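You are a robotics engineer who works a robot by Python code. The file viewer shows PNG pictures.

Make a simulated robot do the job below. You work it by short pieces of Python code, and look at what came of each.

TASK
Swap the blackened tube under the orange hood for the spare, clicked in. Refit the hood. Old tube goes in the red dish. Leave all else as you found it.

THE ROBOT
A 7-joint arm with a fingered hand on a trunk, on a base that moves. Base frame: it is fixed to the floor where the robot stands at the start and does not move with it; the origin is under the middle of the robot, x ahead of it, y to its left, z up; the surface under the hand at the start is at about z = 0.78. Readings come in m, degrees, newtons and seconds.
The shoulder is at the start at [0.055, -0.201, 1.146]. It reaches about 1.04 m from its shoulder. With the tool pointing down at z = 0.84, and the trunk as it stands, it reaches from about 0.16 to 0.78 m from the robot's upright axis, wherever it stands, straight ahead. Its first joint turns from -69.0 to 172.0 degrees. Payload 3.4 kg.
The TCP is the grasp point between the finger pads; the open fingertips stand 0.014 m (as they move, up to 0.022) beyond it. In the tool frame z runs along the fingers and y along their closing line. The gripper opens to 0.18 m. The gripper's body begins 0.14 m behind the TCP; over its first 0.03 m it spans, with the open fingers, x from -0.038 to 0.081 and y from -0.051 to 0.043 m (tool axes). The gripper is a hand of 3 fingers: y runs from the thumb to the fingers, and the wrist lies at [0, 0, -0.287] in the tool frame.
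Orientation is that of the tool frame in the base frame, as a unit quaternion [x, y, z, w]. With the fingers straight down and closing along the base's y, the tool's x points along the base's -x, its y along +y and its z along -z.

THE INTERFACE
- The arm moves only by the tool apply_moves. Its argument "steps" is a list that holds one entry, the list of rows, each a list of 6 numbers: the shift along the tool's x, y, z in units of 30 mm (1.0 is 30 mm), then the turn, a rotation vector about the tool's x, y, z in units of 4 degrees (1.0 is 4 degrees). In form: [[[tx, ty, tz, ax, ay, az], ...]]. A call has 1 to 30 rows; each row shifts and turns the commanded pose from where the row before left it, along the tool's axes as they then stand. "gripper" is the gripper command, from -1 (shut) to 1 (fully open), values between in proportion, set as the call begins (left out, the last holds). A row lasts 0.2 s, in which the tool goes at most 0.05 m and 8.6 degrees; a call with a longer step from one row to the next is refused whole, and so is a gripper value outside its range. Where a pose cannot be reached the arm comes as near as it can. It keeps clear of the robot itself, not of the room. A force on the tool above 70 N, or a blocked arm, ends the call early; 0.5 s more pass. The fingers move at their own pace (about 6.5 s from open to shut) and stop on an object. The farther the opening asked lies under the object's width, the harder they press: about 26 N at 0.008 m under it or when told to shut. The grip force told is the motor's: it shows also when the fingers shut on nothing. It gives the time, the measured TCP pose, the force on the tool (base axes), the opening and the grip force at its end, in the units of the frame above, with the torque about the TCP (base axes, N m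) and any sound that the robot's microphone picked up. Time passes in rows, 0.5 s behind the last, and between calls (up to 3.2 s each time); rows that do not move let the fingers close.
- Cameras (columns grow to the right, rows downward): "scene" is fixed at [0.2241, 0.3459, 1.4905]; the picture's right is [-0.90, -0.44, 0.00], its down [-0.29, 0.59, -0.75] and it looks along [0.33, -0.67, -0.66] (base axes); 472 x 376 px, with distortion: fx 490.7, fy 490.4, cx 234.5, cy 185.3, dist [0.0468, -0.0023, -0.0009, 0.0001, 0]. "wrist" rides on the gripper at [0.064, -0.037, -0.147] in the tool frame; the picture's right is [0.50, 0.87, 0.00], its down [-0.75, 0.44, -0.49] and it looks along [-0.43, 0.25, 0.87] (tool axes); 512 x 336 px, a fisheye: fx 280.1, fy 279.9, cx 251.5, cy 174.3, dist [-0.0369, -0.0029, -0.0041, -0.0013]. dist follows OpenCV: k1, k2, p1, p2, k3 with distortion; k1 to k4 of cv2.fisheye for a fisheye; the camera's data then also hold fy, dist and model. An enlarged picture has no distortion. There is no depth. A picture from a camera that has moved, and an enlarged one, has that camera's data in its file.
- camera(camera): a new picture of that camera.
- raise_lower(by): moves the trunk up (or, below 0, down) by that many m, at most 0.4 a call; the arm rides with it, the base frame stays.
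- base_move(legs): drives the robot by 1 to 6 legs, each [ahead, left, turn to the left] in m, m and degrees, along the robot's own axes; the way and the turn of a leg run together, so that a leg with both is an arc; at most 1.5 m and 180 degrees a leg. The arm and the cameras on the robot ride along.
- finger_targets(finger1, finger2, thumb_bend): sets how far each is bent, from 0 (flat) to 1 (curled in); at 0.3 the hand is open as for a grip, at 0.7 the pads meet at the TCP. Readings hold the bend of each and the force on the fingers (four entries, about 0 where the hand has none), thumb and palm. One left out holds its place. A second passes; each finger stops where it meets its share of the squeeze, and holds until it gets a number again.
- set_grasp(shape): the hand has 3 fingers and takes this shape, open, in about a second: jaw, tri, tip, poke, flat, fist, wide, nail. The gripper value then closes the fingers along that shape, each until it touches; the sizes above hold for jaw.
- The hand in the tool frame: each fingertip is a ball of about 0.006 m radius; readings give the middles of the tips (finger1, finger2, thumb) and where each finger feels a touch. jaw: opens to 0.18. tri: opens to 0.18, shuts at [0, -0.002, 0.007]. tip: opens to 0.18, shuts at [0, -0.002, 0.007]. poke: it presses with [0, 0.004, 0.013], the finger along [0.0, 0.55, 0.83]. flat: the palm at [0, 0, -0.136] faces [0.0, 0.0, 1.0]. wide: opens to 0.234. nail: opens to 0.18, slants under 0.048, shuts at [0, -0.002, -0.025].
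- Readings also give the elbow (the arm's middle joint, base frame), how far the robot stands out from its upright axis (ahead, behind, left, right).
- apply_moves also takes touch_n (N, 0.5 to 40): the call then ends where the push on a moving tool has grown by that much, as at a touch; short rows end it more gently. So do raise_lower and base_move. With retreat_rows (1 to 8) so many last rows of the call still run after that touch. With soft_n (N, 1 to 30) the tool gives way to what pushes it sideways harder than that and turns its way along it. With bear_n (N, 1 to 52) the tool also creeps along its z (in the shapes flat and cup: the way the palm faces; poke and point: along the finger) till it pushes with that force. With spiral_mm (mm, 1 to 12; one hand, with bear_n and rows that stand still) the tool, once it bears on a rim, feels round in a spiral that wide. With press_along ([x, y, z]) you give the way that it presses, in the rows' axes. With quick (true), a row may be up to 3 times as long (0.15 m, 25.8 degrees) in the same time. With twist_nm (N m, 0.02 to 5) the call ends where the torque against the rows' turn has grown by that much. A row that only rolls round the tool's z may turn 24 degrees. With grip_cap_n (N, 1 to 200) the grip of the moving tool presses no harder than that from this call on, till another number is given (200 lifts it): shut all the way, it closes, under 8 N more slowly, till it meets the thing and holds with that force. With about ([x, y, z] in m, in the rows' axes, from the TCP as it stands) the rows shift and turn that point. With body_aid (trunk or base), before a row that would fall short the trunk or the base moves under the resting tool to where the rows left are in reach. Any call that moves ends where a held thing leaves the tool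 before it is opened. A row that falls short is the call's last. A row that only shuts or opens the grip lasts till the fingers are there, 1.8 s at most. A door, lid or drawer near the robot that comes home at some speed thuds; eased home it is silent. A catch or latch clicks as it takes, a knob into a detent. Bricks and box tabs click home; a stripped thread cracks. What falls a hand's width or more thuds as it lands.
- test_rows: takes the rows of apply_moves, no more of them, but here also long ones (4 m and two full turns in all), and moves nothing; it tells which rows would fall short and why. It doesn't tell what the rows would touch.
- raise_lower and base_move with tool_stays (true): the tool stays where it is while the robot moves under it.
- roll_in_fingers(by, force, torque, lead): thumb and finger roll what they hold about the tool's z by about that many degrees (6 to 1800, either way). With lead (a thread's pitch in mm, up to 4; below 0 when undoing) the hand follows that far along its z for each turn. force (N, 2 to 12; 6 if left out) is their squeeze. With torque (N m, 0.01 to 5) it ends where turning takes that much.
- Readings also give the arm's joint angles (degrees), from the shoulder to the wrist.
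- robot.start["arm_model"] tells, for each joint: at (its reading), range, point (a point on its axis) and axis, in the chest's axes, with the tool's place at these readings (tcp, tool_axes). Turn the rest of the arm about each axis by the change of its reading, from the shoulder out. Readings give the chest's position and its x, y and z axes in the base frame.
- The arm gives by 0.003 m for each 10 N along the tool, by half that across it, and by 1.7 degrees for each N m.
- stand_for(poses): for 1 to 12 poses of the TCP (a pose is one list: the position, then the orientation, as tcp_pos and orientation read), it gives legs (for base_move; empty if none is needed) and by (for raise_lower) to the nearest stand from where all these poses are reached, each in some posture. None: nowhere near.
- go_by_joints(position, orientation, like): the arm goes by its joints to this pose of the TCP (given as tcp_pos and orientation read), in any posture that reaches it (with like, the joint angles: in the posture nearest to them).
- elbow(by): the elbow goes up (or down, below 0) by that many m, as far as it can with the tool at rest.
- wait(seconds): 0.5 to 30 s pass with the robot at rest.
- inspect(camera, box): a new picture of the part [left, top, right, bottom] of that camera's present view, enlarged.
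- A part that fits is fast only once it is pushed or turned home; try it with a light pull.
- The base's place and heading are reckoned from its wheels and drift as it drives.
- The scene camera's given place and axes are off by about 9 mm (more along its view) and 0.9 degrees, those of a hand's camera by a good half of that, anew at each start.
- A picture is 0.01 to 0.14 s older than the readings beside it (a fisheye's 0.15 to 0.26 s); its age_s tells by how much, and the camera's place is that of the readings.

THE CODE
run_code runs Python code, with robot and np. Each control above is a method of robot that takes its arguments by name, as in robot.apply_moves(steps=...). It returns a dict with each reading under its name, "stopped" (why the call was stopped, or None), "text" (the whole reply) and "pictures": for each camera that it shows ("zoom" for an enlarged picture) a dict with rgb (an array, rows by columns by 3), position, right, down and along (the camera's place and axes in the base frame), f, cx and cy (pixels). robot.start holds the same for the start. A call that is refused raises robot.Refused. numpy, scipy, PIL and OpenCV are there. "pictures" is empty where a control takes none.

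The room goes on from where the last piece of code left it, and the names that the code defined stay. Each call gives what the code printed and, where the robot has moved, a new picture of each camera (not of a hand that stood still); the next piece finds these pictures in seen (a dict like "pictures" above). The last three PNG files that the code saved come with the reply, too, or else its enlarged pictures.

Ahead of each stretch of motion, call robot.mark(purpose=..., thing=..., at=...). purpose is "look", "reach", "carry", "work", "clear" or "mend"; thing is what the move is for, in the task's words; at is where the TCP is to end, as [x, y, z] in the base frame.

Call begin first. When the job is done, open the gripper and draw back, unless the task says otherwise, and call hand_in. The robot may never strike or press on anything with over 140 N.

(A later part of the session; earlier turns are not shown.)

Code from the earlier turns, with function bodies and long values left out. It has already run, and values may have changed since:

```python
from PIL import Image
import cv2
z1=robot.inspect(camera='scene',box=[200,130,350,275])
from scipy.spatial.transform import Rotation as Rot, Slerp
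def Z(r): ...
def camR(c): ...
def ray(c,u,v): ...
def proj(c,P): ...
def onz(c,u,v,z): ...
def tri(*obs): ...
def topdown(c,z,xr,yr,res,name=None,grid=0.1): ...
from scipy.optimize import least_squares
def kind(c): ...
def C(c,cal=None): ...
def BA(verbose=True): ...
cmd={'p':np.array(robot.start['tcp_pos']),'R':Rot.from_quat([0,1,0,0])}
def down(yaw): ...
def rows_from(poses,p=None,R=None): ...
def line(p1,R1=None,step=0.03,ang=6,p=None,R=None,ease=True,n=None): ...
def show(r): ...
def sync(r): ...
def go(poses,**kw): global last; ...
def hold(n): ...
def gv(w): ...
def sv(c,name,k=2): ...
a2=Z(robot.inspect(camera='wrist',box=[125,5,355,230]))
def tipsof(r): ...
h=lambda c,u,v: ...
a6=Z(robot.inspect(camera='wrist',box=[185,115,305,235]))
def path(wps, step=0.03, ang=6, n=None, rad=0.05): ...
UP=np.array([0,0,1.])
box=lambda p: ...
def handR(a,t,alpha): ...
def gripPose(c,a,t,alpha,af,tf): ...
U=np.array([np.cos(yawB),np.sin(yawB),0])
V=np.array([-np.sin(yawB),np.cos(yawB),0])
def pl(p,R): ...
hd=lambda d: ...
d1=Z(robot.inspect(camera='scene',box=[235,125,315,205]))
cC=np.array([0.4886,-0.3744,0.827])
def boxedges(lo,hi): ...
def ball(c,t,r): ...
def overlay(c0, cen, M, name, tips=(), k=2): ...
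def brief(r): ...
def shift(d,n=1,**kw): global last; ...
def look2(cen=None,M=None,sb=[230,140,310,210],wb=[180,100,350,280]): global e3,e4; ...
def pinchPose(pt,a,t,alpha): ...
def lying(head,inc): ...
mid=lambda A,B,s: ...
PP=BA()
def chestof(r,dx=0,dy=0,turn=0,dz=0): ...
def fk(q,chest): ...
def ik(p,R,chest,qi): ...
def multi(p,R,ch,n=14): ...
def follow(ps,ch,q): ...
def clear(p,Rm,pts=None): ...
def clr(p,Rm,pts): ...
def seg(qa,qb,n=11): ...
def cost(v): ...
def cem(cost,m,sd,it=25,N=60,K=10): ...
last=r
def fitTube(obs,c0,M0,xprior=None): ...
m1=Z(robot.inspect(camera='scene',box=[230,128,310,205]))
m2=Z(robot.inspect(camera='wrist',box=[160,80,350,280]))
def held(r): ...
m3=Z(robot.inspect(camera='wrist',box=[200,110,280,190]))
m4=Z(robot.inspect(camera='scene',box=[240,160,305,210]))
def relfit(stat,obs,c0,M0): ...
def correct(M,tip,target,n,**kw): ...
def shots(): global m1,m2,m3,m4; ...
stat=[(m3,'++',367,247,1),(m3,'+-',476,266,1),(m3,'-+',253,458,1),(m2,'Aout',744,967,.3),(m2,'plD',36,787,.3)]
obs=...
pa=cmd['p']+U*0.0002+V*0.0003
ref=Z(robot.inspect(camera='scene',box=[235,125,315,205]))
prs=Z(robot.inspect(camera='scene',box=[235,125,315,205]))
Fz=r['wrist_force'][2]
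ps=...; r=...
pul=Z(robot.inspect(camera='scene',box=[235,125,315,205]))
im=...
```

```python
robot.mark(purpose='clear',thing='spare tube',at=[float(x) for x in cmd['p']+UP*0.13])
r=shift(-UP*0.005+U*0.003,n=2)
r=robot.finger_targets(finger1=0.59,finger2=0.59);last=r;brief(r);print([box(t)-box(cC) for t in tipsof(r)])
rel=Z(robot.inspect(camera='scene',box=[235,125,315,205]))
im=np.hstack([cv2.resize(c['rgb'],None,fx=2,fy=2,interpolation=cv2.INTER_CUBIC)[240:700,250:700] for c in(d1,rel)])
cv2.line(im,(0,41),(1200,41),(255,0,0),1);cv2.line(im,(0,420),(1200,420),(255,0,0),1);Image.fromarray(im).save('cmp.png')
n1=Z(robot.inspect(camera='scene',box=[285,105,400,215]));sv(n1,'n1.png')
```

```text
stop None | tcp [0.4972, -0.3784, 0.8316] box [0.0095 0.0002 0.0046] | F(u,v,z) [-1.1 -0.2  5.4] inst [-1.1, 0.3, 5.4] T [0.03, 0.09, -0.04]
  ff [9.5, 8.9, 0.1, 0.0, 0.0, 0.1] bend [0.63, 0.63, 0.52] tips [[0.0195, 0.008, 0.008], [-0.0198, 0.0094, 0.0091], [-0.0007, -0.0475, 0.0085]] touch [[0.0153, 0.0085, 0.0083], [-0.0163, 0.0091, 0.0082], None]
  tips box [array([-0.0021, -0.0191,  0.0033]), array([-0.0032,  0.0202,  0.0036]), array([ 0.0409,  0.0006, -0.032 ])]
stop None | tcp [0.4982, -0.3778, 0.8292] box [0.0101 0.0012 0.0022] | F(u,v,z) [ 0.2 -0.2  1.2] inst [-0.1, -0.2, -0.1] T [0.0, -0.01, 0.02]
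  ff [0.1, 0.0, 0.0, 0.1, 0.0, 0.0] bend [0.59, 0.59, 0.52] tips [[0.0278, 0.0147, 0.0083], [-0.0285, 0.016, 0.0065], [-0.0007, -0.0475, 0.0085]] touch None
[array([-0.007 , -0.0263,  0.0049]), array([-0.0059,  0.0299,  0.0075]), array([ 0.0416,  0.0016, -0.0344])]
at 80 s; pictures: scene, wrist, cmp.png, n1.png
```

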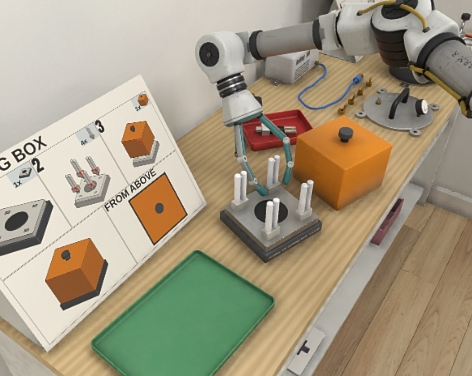

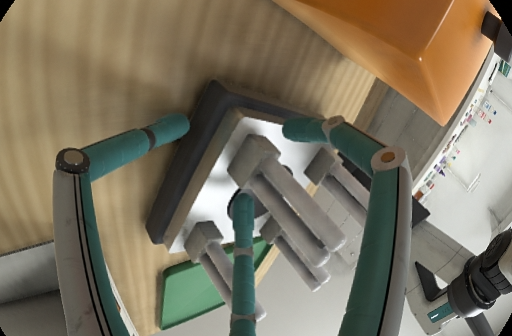

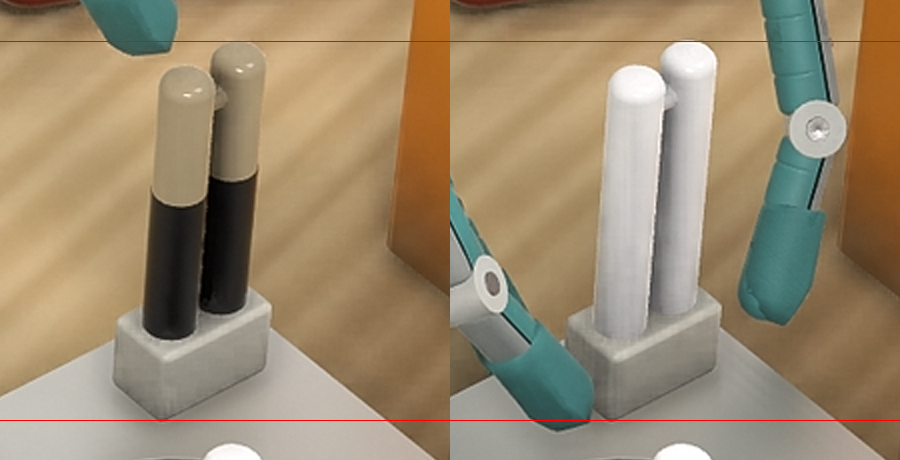

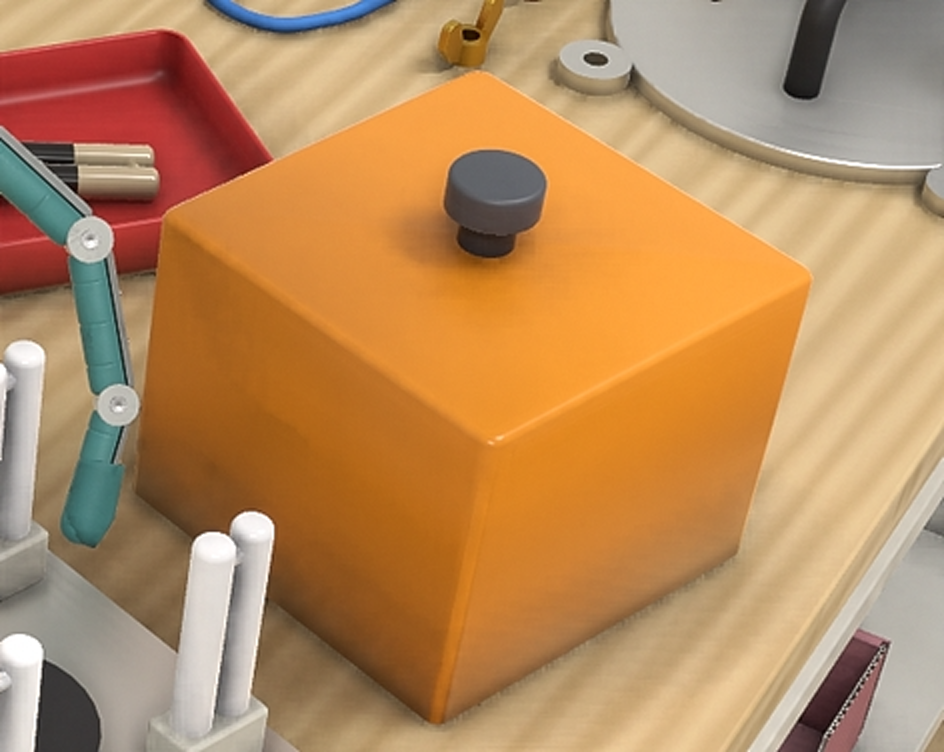

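```python
kn=onz(C(n1),495/2,176/2,0.9185);hc=[onz(C(n1),u/2,v/2,0.8937) for u,v in[(494,441),(812,275),(477,71),(163,217)]]
print(kn,np.mean(hc,0),(PP['h2B']+PP['h2C'])/2+V*0.0695,[round(float(np.degrees(np.arctan2(*(hc[(i+1)%4]-hc[i])[[1,0]]))%90-90),1) for i in range(4)])
sync(last);pk=np.array([kn[0],kn[1],0.955])
ps1=line(cmd['p']+UP*0.115+U*0.005,mid(cmd['R'],down(64),0.15),n=9)
print(robot.test_rows(steps=[rows_from(ps1+[(np.array([0.44,-0.46,0.99]),mid(cmd['R'],down(0),0.6)),(pk,down(0)),(pk-UP*.045,down(0)),(pk+UP*.12,down(0)),(np.array([.464,-.315,1.075]),down(0)),(np.array([.464,-.315,.93]),down(0))])])['text'])
robot.mark(purpose='clear',thing='spare tube',at=[float(x) for x in ps1[-1][0]])
r=go(ps1);sync(r)
if not r['stopped']:
    robot.mark(purpose='reach',thing='orange hood',at=[float(kn[0]),float(kn[1]),0.91])
    r=go(path([([0.45,-0.45,0.99],mid(cmd['R'],down(0),0.5)),(pk,down(0))],ang=6.5,rad=0.04),gripper=gv(0.05));rK=r
n2=Z(robot.inspect(camera='wrist',box=[120,0,370,250]));sv(n2,'n2.png')
n3=Z(robot.inspect(camera='scene',box=[305,85,395,160]));sv(n3,'n3.png')
```

```text
[ 0.3871 -0.5129  0.9185] [ 0.386  -0.5123  0.8937] [ 0.3854 -0.5112  0.894 ] [-26.8, -26.4, -26.0, -25.4]
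would fall short: row 13 (row 13: joint 6 at its end (1 is at the shoulder); short by 0.058 m and 0.0 degrees; another posture of the arm reaches the last pose; with body_aid the robot looks for a place from which the rows are in reach)
fingertips at the last pose, as now bent (base frame): [[0.436, -0.3, 0.924], [0.492, -0.299, 0.925], [0.464, -0.362, 0.924]]
{'stopped': None, 'clock': 82.2, 'tcp_pos': [0.5045, -0.3801, 0.9452], 'orientation': [-0.498, 0.817, 0.25, -0.148], 'wrist_force': [0.5, 0.6, -0.6], 'ft_torque': [-0.02, 0.01, 0.01], 'grip_width': 0.0526, 'finger_force': 0.0, 'finger forces': [0.0, 0.1, 0.1, 0.0, 0.0, 0.0], 'fingertips': [[0.0272, 0.0155, 0.0075], [-0.0285, 0.016, 0.0065], [-0.0007, -0.0475, 0.0085]], 'joint angles': [116.6, 55.5, -122.2, 63.6, -55.3, 109.8, 32.7], 'elbow': [0.2876, -0.5021, 1.2148]}
{"joints allow a turn about the tool's z of": [140.0, -200.0]}
err [ 0.0018 -0.0001  0.001 ] [ 0.2403  0.4133 -0.3767]
{'stopped': None, 'clock': 85.7, 'tcp_pos': [0.3864, -0.5149, 0.9558], 'orientation': [-0.003, 1.0, 0.0, 0.004], 'wrist_force': [0.2, -0.2, -1.0], 'ft_torque': [-0.03, 0.0, 0.03], 'grip_width': 0.0503, 'finger_force': 0.1, 'finger forces': [0.0, 0.0, 0.0, 0.0, 0.0, 0.0], 'fingertips': [[0.0271, 0.0155, 0.0071], [-0.0272, 0.0141, 0.0071], [0.0003, -0.0317, 0.007]], 'joint angles': [143.7, 96.5, -117.1, 103.2, -90.7, 109.6, 97.5], 'elbow': [0.0571, -0.5872, 1.1254]}
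{"joints allow a turn about the tool's z of": [70.0, -260.0]}
err [-0.0007 -0.002   0.0008] [-0.     -0.4584  0.3438]
at 86 s; pictures: scene, wrist, n2.png, n3.png
```

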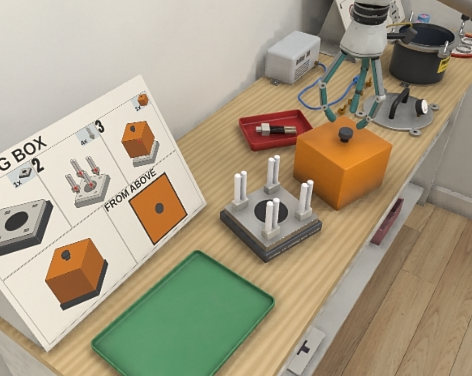

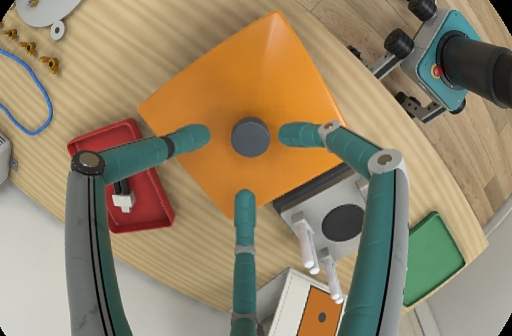

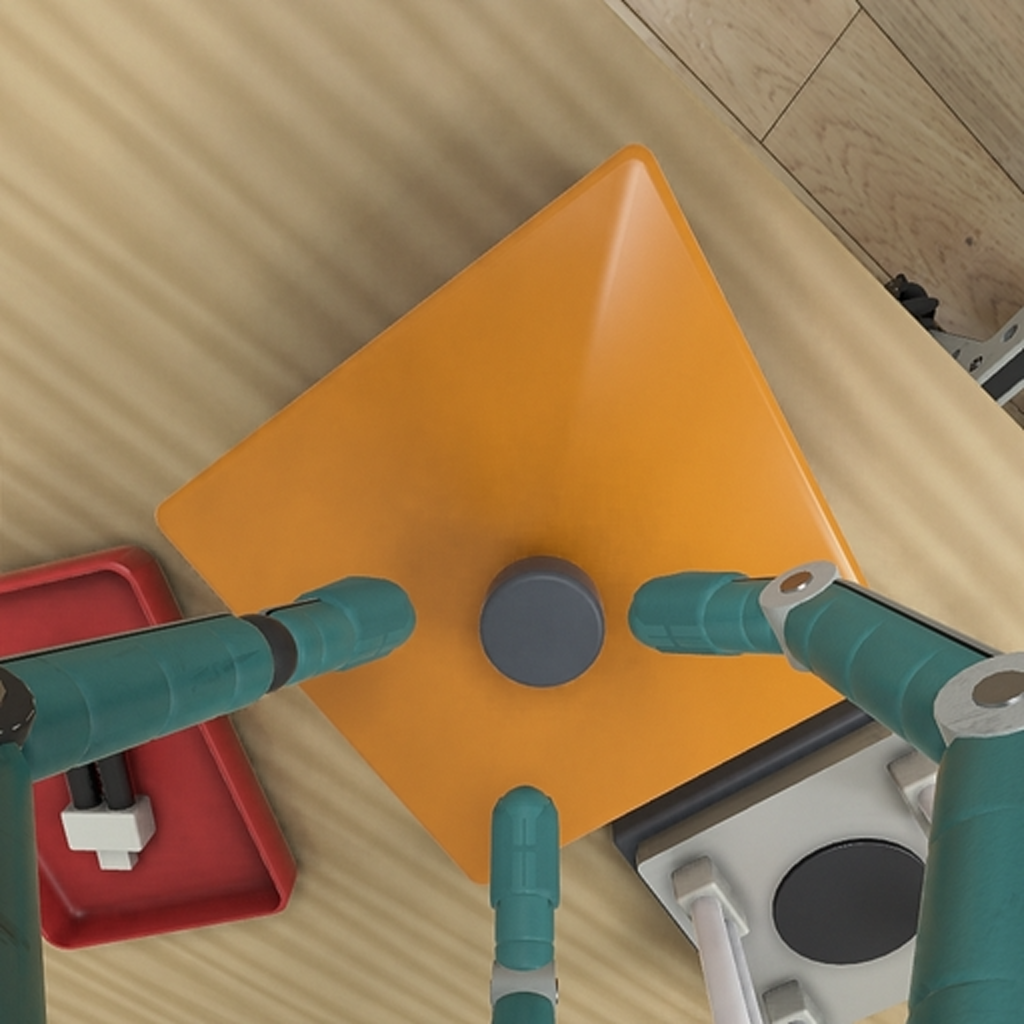

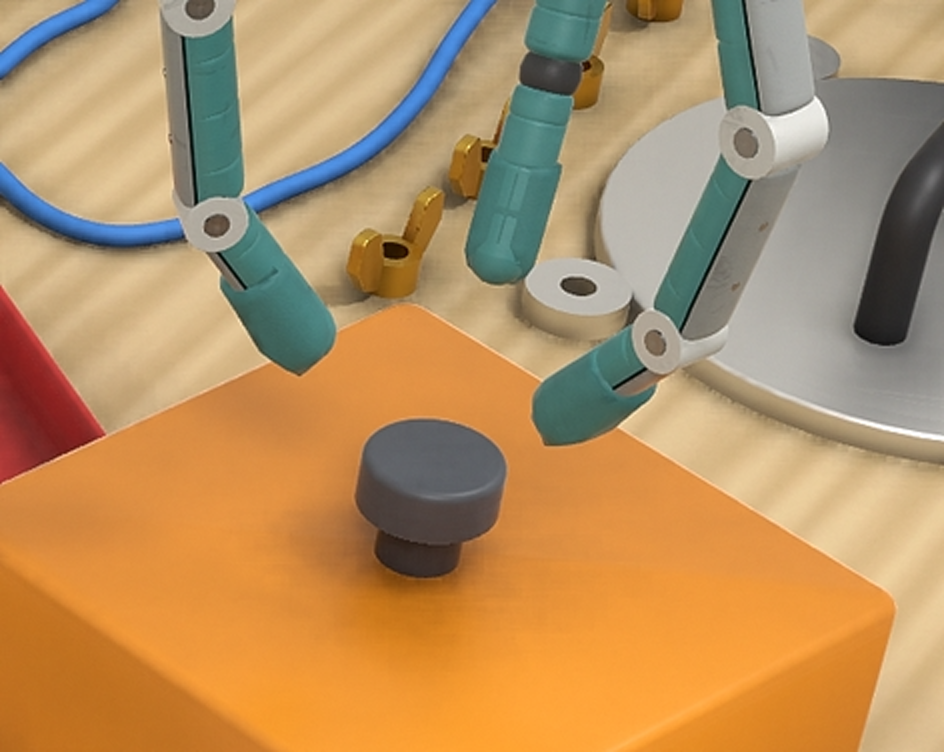

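```python
bias=np.array([0.4642,-0.3147,0.942])-onz(C(a2),(544-.5)/2,(654-.5)/2,0.942);print(bias)
tp=tipsof(rK);cs=C(n3)
off=np.mean([np.array([(u-.5)/2,(v-.5)/2])-proj(cs,t)[0] for (u,v),t in zip([(561,412),(307,336),(498,254)],tp)],0)/cs['f']*((tp[0]-cs['position'])@cs['along']);print('scene offset of the hand',off)
cs2=dict(cs);cs2['position']=cs['position']-off[0]*cs['right']-off[1]*cs['down']
cw=dict(C(n2));cw['position']=cw['position']+bias
kn2,e=tri((cs2,(433-.5)/2,(458-.5)/2),(cw,(542-.5)/2,(629-.5)/2));print(kn2,e)
```

```text
[-0.0005 -0.0002  0.    ]
scene offset of the hand [-0.0016  0.0007]
[ 0.3838 -0.5116  0.9203] [0.0015, 0.0015]
at 86 s; pictures: none, as the robot has not moved
```

```python
sync(last);pg=np.array([0.3843,-0.5116,0.917])
ps=line(pg,down(0),n=8,ease=False)+[(pg-UP*z,down(0)) for z in np.arange(0.0012,0.0125,0.0012)]
r=go(ps,touch_n=1.5);brief(r)
n4=Z(robot.inspect(camera='wrist',box=[185,115,305,235]))
n5=Z(robot.inspect(camera='scene',box=[310,100,385,160]));sv(n5,'n3.png')
Image.fromarray(np.hstack([a6['rgb'],n4['rgb']])).save('cmp.png')
```

```text
{'stopped': "stopped in row 18: the force on the tool changed by as much as was asked; the commanded pose now lies on the row's line, as far along as the tool got", 'clock': 89.7, 'tcp_pos': [0.3836, -0.512, 0.9086], 'orientation': [0.002, 1.0, -0.001, -0.001], 'wrist_force': [1.4, -0.6, -1.1], 'ft_torque': [-0.01, -0.01, 0.02], 'grip_width': 0.0505, 'finger_force': 0.1, 'finger forces': [0.0, 0.1, 0.0, 0.0, 0.0, 0.1], 'fingertips': [[0.0271, 0.0155, 0.0071], [-0.0271, 0.0159, 0.0067], [0.0003, -0.0317, 0.007]], 'joint angles': [139.1, 98.3, -118.9, 105.1, -92.5, 104.3, 98.1], 'elbow': [0.0435, -0.5842, 1.1189]}
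{"joints allow a turn about the tool's z of": [70.0, -270.0], 'stopped in row 18': "the force on the tool changed by as much as was asked; the commanded pose now lies on the row's line, as far along as the tool got"}
err [-0.0007 -0.0004  0.0036] [-0.1146  0.1146 -0.2292]
stop stopped in row 18: the force on the tool changed by as much as was asked; the commanded pose now lies on the row's line, as far along as the tool got | tcp [0.3836, -0.512, 0.9086] box [-0.0335 -0.1698  0.0816] | F(u,v,z) [ 1.5  0.1 -1.1] inst [1.4, -0.6, -1.1] T [-0.01, -0.01, 0.02]
  ff [0.0, 0.1, 0.0, 0.0, 0.0, 0.1] bend [0.59, 0.59, 0.59] tips [[0.0271, 0.0155, 0.0071], [-0.0271, 0.0159, 0.0067], [0.0003, -0.0317, 0.007]] touch None
   {'stopped in row 18': "the force on the tool changed by as much as was asked; the commanded pose now lies on the row's line, as far along as the tool got"}
at 90 s; pictures: scene, wrist, n3.png, cmp.png
```

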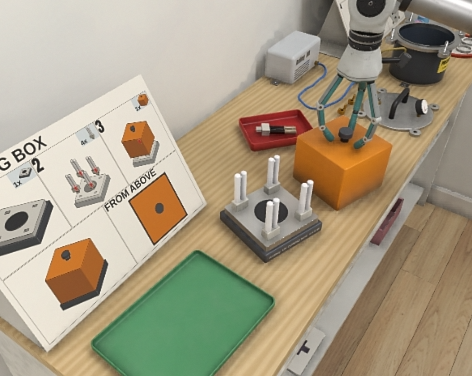

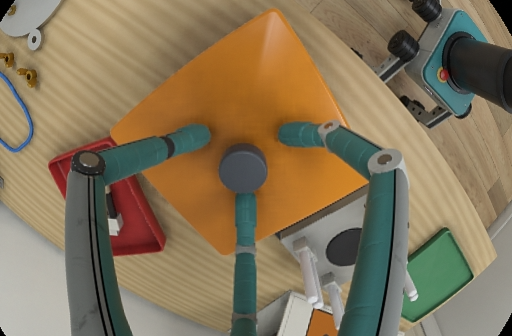

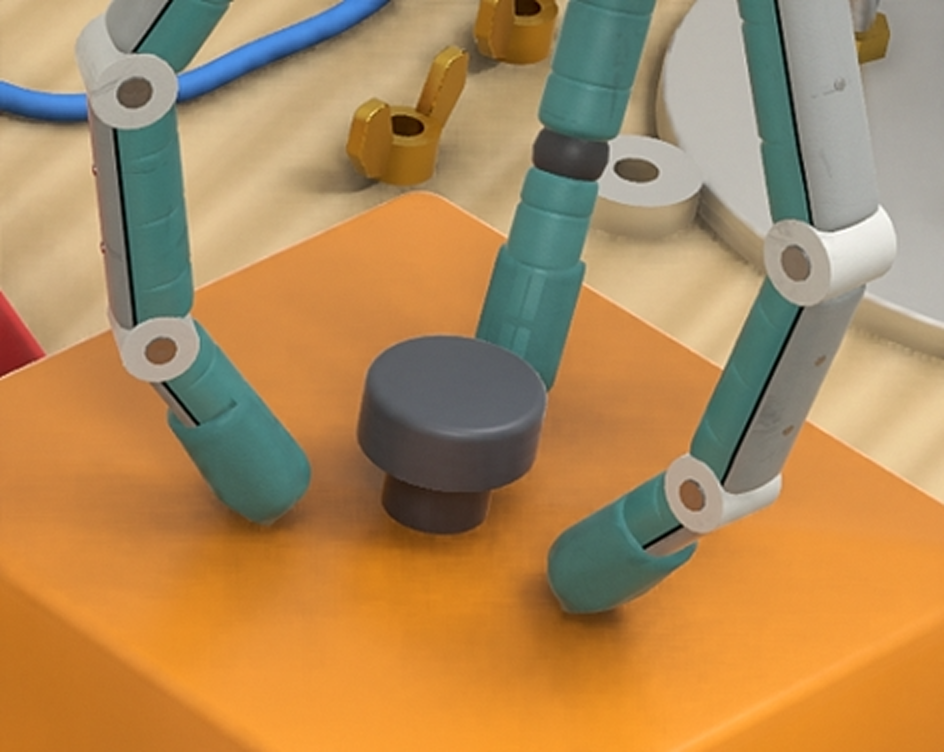

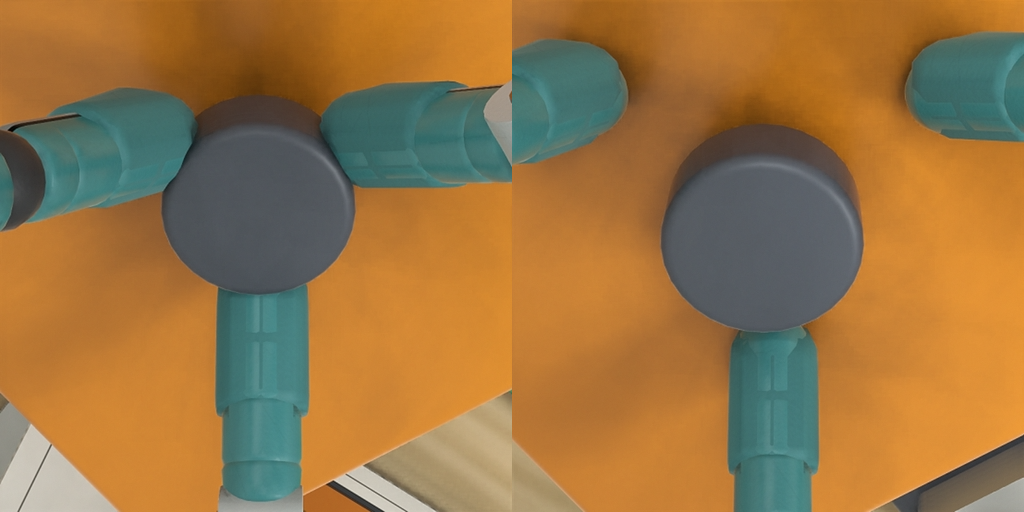

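```python
sync(last);pg=cmd['p']+[0.0007,-0.0011,-0.0007]
r=go([(pg,cmd['R'])]*6,gripper=-1,grip_cap_n=14);brief(r)
n4=Z(robot.inspect(camera='wrist',box=[185,115,305,235]))
n5=Z(robot.inspect(camera='scene',box=[310,100,385,160]));sv(n5,'n3.png')
Image.fromarray(np.hstack([a6['rgb'],n4['rgb']])).save('cmp.png')
```

```text
{'stopped': None, 'clock': 92.1, 'tcp_pos': [0.3849, -0.5121, 0.9073], 'orientation': [0.002, 1.0, 0.0, -0.002], 'wrist_force': [0.1, 0.6, 0.4], 'ft_torque': [0.04, 0.02, 0.02], 'grip_width': 0.0213, 'finger_force': 14.1, 'finger forces': [16.5, 16.2, 0.0, 0.0, 14.0, 0.0], 'fingertips': [[0.012, 0.0079, 0.0061], [-0.0139, 0.008, 0.0061], [-0.0002, -0.0141, 0.0062]], 'joint angles': [138.9, 98.2, -119.0, 104.8, -92.5, 104.0, 98.0], 'elbow': [0.0459, -0.5865, 1.1168]}
{'mean force': [-0.03, 0.1, 0.66], 'touch': [[0.0125, 0.0063, 0.0046], [-0.0142, 0.0073, 0.0039], [-0.0001, -0.0143, 0.0019]], "joints allow a turn about the tool's z of": [70.0, -260.0]}
err [ 0.0006  0.001  -0.0006] [ 0.1148  0.1144 -0.0002]
stop None | tcp [0.3849, -0.5121, 0.9073] box [-0.0323 -0.1693  0.0803] | F(u,v,z) [-0.1  0.1  0.7] inst [0.1, 0.6, 0.4] T [0.04, 0.02, 0.02]
  ff [16.5, 16.2, 0.0, 0.0, 14.0, 0.0] bend [0.67, 0.66, 0.66] tips [[0.012, 0.0079, 0.0061], [-0.0139, 0.008, 0.0061], [-0.0002, -0.0141, 0.0062]] touch [[0.0125, 0.0063, 0.0046], [-0.0142, 0.0073, 0.0039], [-0.0001, -0.0143, 0.0019]]
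at 92 s; pictures: scene, wrist, n3.png, cmp.png
```

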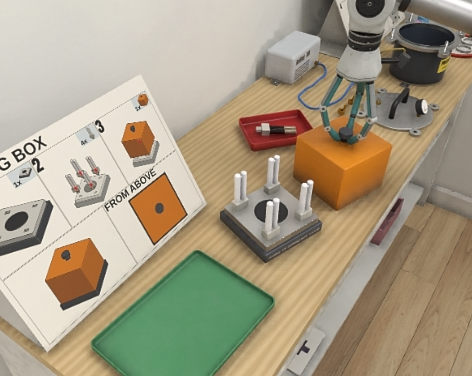

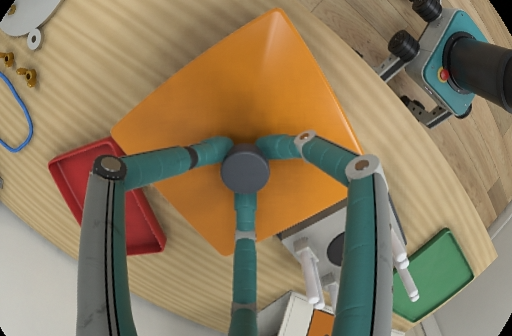

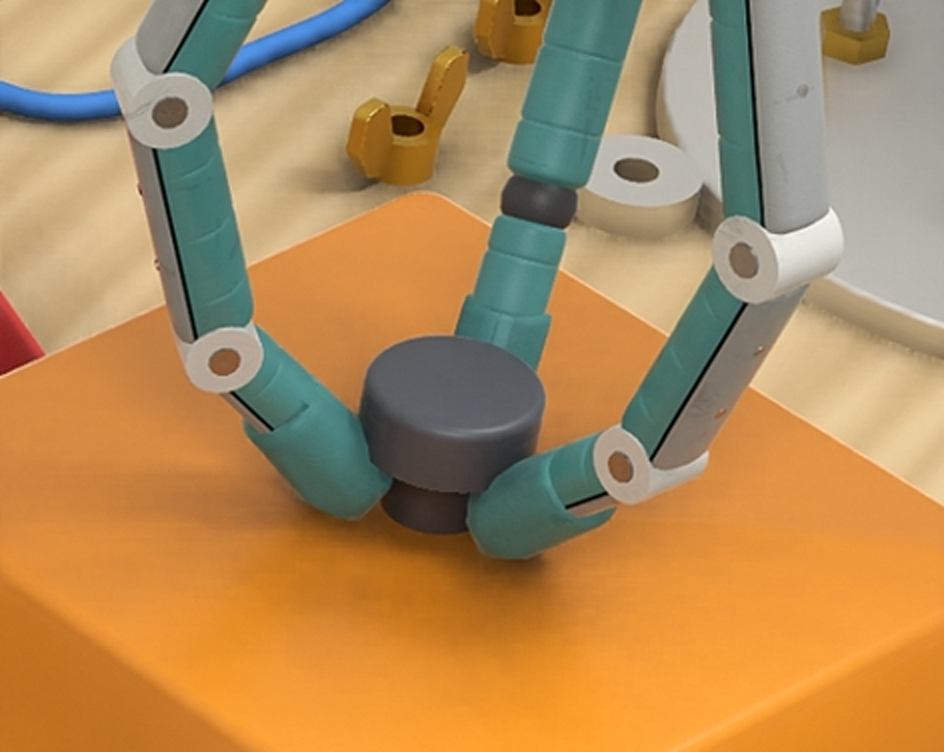

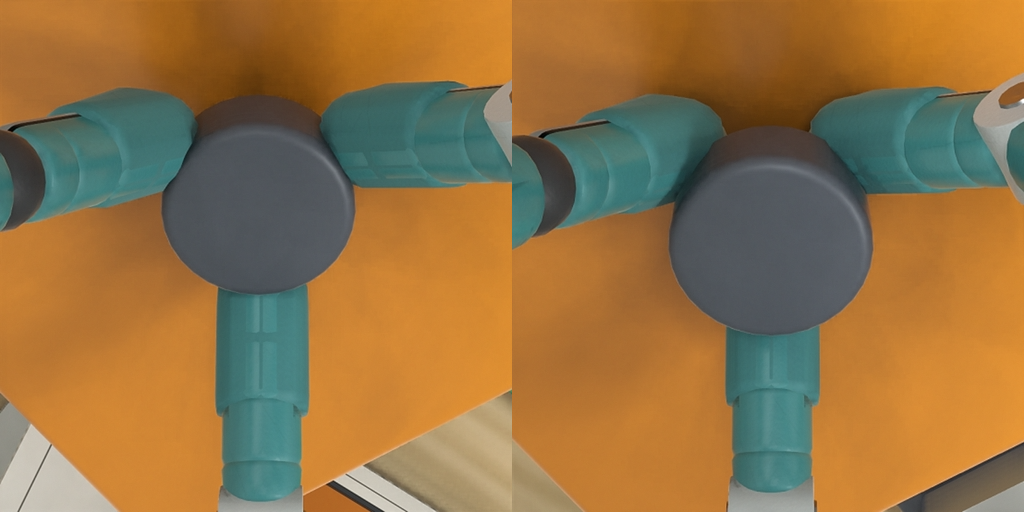

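```python
rG=last;wG=Z(robot.inspect(camera='wrist',box=[100,0,380,270]));sG=Z(robot.inspect(camera='scene',box=[285,105,400,215]))
robot.mark(purpose='carry',thing='orange hood',at=[0.464,-0.315,0.932])
r=robot.raise_lower(by=0.155);last=r;sync(r);show(r);brief(r)
w5=Z(robot.inspect(camera='wrist',box=[100,0,380,270]))
Image.fromarray(np.hstack([wG['rgb'],w5['rgb']])).save('cmp.png')
ps=path([([0.4635,-0.3145,cmd['p'][2]],None),([0.4635,-0.3145,0.93],None)],n=20,rad=0.01)
print(robot.test_rows(steps=[rows_from(ps)])['text'])
```

```text
{'stopped': None, 'clock': 94.4, 'tcp_pos': [0.3852, -0.5133, 1.0635], 'orientation': [0.0, 1.0, 0.0, 0.0], 'wrist_force': [0.2, -0.4, -2.0], 'ft_torque': [-0.04, 0.01, -0.02], 'grip_width': 0.0212, 'finger_force': 14.0, 'finger forces': [15.8, 16.1, 0.0, 0.0, 15.5, 0.0], 'fingertips': [[0.012, 0.0079, 0.0061], [-0.0139, 0.008, 0.0061], [-0.0002, -0.0141, 0.0062]], 'joint angles': [78.9, 92.6, -71.3, 100.6, -88.7, 96.7, 98.3], 'elbow': [0.0393, -0.5876, 1.3104]}
{'touch': [[0.0123, 0.0071, 0.0041], [-0.0143, 0.0076, 0.0046], [0.0002, -0.0142, 0.0035]]}
stop None | tcp [0.3852, -0.5133, 1.0635] box [-0.0315 -0.1703  0.2365] | F(u,v,z) [ 0.4 -0.3 -2. ] inst [0.2, -0.4, -2.0] T [-0.04, 0.01, -0.02]
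  ff [15.8, 16.1, 0.0, 0.0, 15.5, 0.0] bend [0.67, 0.66, 0.65] tips [[0.012, 0.0079, 0.0061], [-0.0139, 0.008, 0.0061], [-0.0002, -0.0141, 0.0062]] touch [[0.0123, 0.0071, 0.0041], [-0.0143, 0.0076, 0.0046], [0.0002, -0.0142, 0.0035]]
every row is in reach
fingertips at the last pose, as now bent (base frame): [[0.451, -0.307, 0.923], [0.477, -0.306, 0.923], [0.463, -0.328, 0.923]]
at 94 s; pictures: scene, wrist, cmp.png
```

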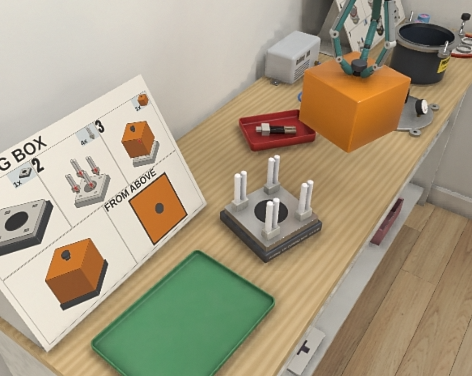

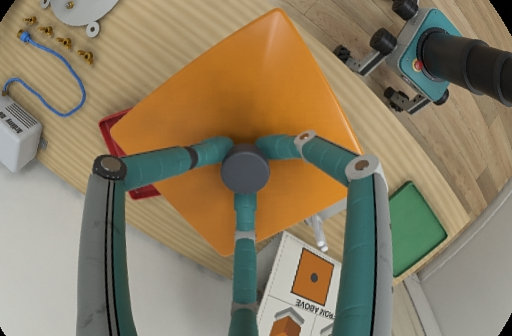

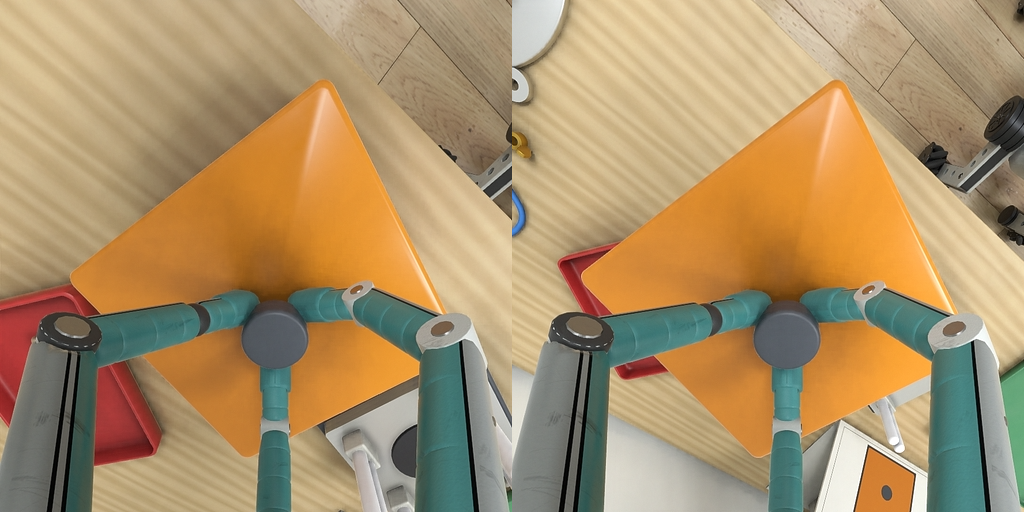

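```python
RG=Rot.from_quat(rG['orientation'])
ps=path([([0.4635,-0.3145,1.0635],RG),([0.4635,-0.3145,0.953],RG)],n=28,rad=0.014)
print([ (round(float(np.linalg.norm(p[:2]-[0.4635,-0.3145])),4),round(float(p[2]),4)) for p,_ in ps[13:20]])
r=go(ps);brief(r)
def hoodshots():
    global q1,q2,w6
    q1=Z(robot.inspect(camera='scene',box=[210,135,335,265]));q2=Z(robot.inspect(camera='scene',box=[200,130,350,275]));w6=Z(robot.inspect(camera='wrist',box=[100,0,380,270]))
    sv(q1,'q1.png');sv(w6,'w6.png')
    a=cv2.resize(Z(z1)['rgb'],None,fx=2,fy=2,interpolation=cv2.INTER_CUBIC)[:,150:800];b=cv2.resize(q2['rgb'],None,fx=2,fy=2,interpolation=cv2.INTER_CUBIC)[:,150:800]
    Image.fromarray(np.hstack([a,b])).save('cmp.png')
hoodshots()
```

```text
[(0.0516, 1.0635), (0.0361, 1.0635), (0.0207, 1.0635), (0.007, 1.062), (0.0006, 1.0538), (0.0, 1.0402), (0.0, 1.0267)]
{'stopped': None, 'clock': 101.2, 'tcp_pos': [0.4633, -0.3148, 0.9519], 'orientation': [0.002, 1.0, -0.002, -0.003], 'wrist_force': [-0.3, 0.0, -2.4], 'ft_torque': [0.02, 0.01, 0.04], 'grip_width': 0.0212, 'finger_force': 13.8, 'finger forces': [15.8, 15.9, 0.0, 0.1, 18.2, 0.0], 'fingertips': [[0.0117, 0.0059, 0.0057], [-0.014, 0.0075, 0.0058], [0.0003, -0.0149, 0.0062]], 'joint angles': [72.1, 67.3, -75.6, 104.2, -97.9, 89.4, 126.2], 'elbow': [0.1946, -0.5456, 1.2587]}
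{'touch': [[0.0123, 0.0063, 0.0042], [-0.014, 0.0068, 0.004], [-0.0002, -0.0144, 0.0032]], "joints allow a turn about the tool's z of": [40.0, -290.0]}
err [-0.0002 -0.0003 -0.0011] [-0.229   0.115   0.0005]
stop None | tcp [0.4633, -0.3148, 0.9519] box [-0.049   0.0423  0.1249] | F(u,v,z) [-0.3 -0.1 -2.4] inst [-0.3, 0.0, -2.4] T [0.02, 0.01, 0.04]
  ff [15.8, 15.9, 0.0, 0.1, 18.2, 0.0] bend [0.67, 0.66, 0.65] tips [[0.0117, 0.0059, 0.0057], [-0.014, 0.0075, 0.0058], [0.0003, -0.0149, 0.0062]] touch [[0.0123, 0.0063, 0.0042], [-0.014, 0.0068, 0.004], [-0.0002, -0.0144, 0.0032]]
at 101 s; pictures: scene, wrist, q1.png, w6.png, cmp.png
```

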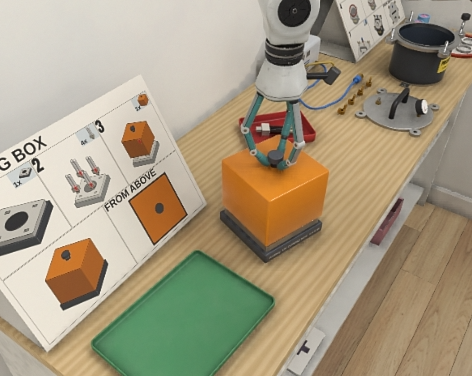

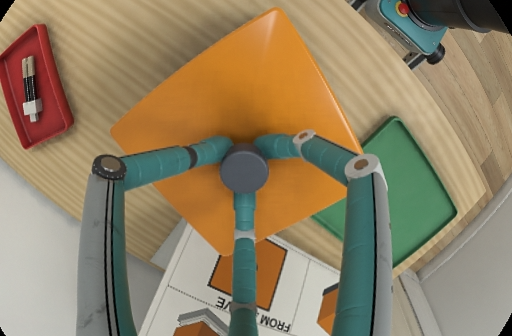

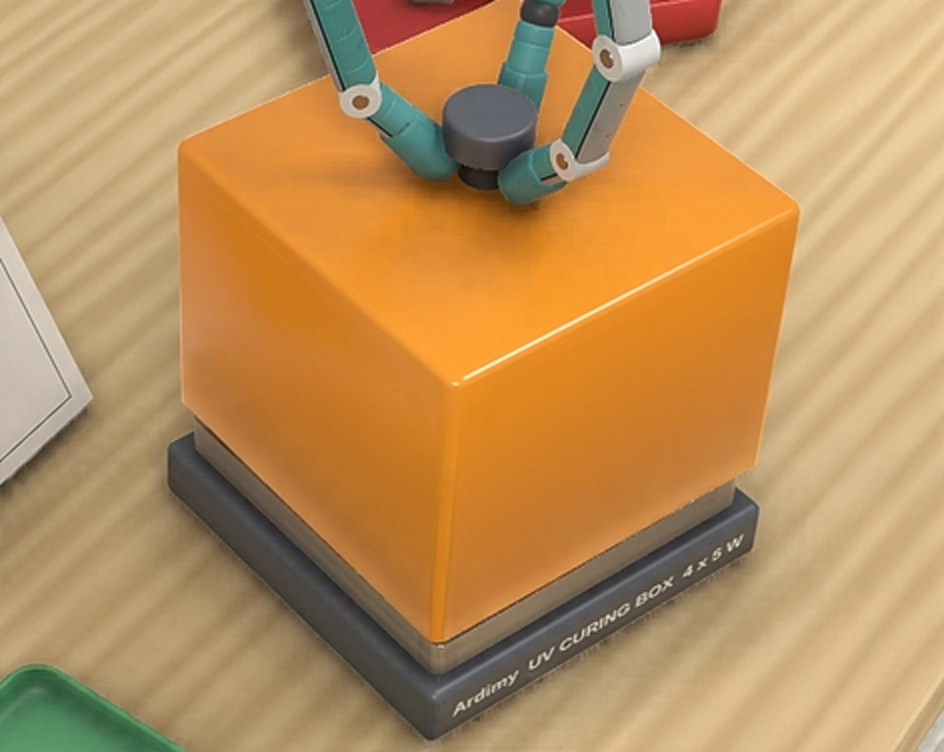

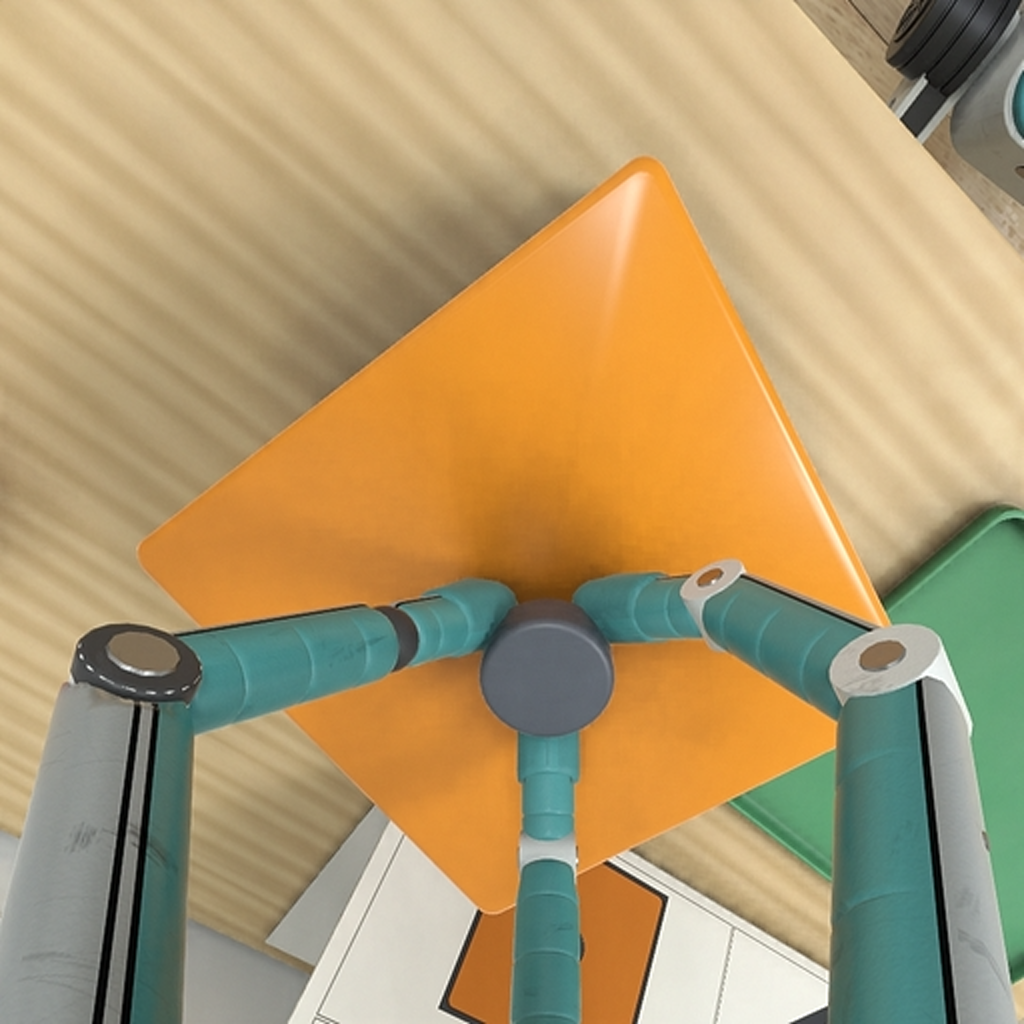

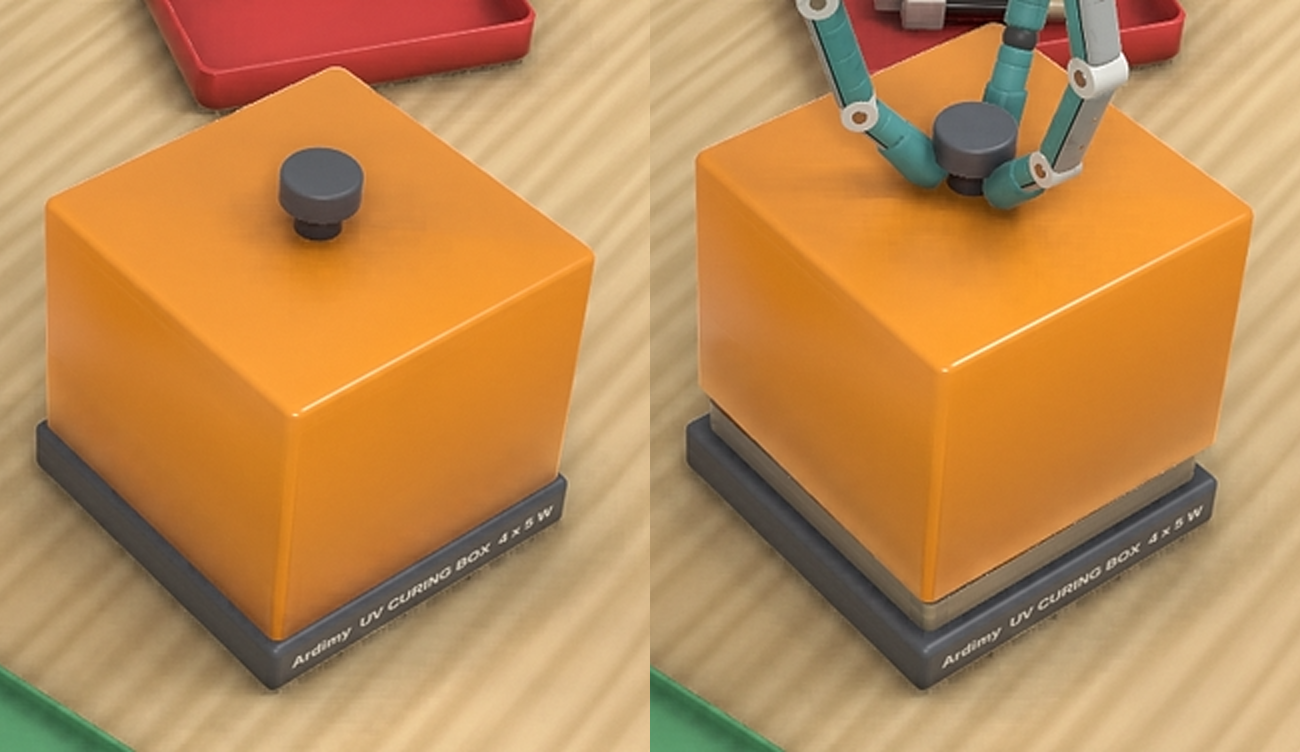

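```python
c=C(q2)
prs_=[((46,203),(46,158),.917),((594,254),(604,209),.917),((294,415),(296,371),.917),((279,640),(281,601),.803),((557,477),(563,444),.803),((48,422),(49,387),.803),((321,173),(325,127),.942),((338,67),(346,24),.917)]
P0=np.array([onz(c,(a[0]+150)/2,a[1]/2,z) for a,b,z in prs_]);uv1=np.array([[(b[0]+150)/2,b[1]/2] for a,b,z in prs_]);Oc=np.array([.4645,-.3153,.803])
for sz in(0.001,0.1):
    f=lambda x:np.r_[((proj(c,Oc+x[:3]+Rot.from_rotvec(x[3:]).apply(P0-Oc))-uv1)/0.5).ravel(),(x[2]-0.021)/sz]
    s=least_squares(f,np.zeros(6),x_scale=.001);print(s.x[:3],np.degrees(s.x[3:]),np.abs(s.fun).max())
print(c['along'],ray(c,236,200)[1])
```

```text
[-0.001   0.0016  0.0212] [ 0.235   0.1765 -0.4592] 2.321508477094312
[-0.001   0.0018  0.0214] [ 0.2351  0.1763 -0.459 ] 2.381300640004497
[ 0.3311 -0.6792 -0.6551] [ 0.243  -0.6875 -0.6844]
at 101 s; pictures: none, as the robot has not moved
```

```python
sync(last);dR=Rot.from_rotvec(-s.x[3:]);piv=cmd['p']-UP*0.128
p1=piv+dR.apply(cmd['p']-piv)+[0.001,-0.0014,0];R1=dR*cmd['R']
ps=line(p1-UP*0.003,R1,n=2,ease=False)+[(p1-UP*z,R1) for z in np.arange(0.0045,0.0256,0.0015)]
r=go(ps,touch_n=3.5);brief(r);hoodshots()
```

```text
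{'stopped': "stopped in row 17: the force on the tool changed by as much as was asked; the commanded pose now lies on the row's line, as far along as the tool got", 'clock': 105.0, 'tcp_pos': [0.4625, -0.3161, 0.9308], 'orientation': [0.001, 1.0, -0.002, -0.002], 'wrist_force': [1.7, -0.1, -1.5], 'ft_torque': [0.05, -0.02, 0.02], 'grip_width': 0.0206, 'finger_force': 14.4, 'finger forces': [16.5, 18.1, 0.0, 0.0, 18.8, 0.0], 'fingertips': [[0.0117, 0.0059, 0.0057], [-0.0126, 0.0066, 0.0064], [-0.0005, -0.0141, 0.0063]], 'joint angles': [70.1, 67.2, -76.1, 103.6, -99.1, 87.1, 125.8], 'elbow': [0.1913, -0.5413, 1.2464]}
{'touch': [[0.0119, 0.0069, 0.0043], [-0.0142, 0.0077, 0.0045], [-0.0002, -0.0146, 0.0029]], "joints allow a turn about the tool's z of": [40.0, -290.0], 'stopped in row 17': "the force on the tool changed by as much as was asked; the commanded pose now lies on the row's line, as far along as the tool got"}
err [-0.0014 -0.0004  0.0044] [ 0.2355  0.0621 -0.344 ]
stop stopped in row 17: the force on the tool changed by as much as was asked; the commanded pose now lies on the row's line, as far along as the tool got | tcp [0.4625, -0.3161, 0.9308] box [-0.0492  0.0408  0.1038] | F(u,v,z) [ 1.6  0.7 -1.5] inst [1.7, -0.1, -1.5] T [0.05, -0.02, 0.02]
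  ff [16.5, 18.1, 0.0, 0.0, 18.8, 0.0] bend [0.67, 0.66, 0.65] tips [[0.0117, 0.0059, 0.0057], [-0.0126, 0.0066, 0.0064], [-0.0005, -0.0141, 0.0063]] touch [[0.0119, 0.0069, 0.0043], [-0.0142, 0.0077, 0.0045], [-0.0002, -0.0146, 0.0029]]
   {'stopped in row 17': "the force on the tool changed by as much as was asked; the commanded pose now lies on the row's line, as far along as the tool got"}
at 105 s; pictures: scene, wrist, q1.png, w6.png, cmp.png
```

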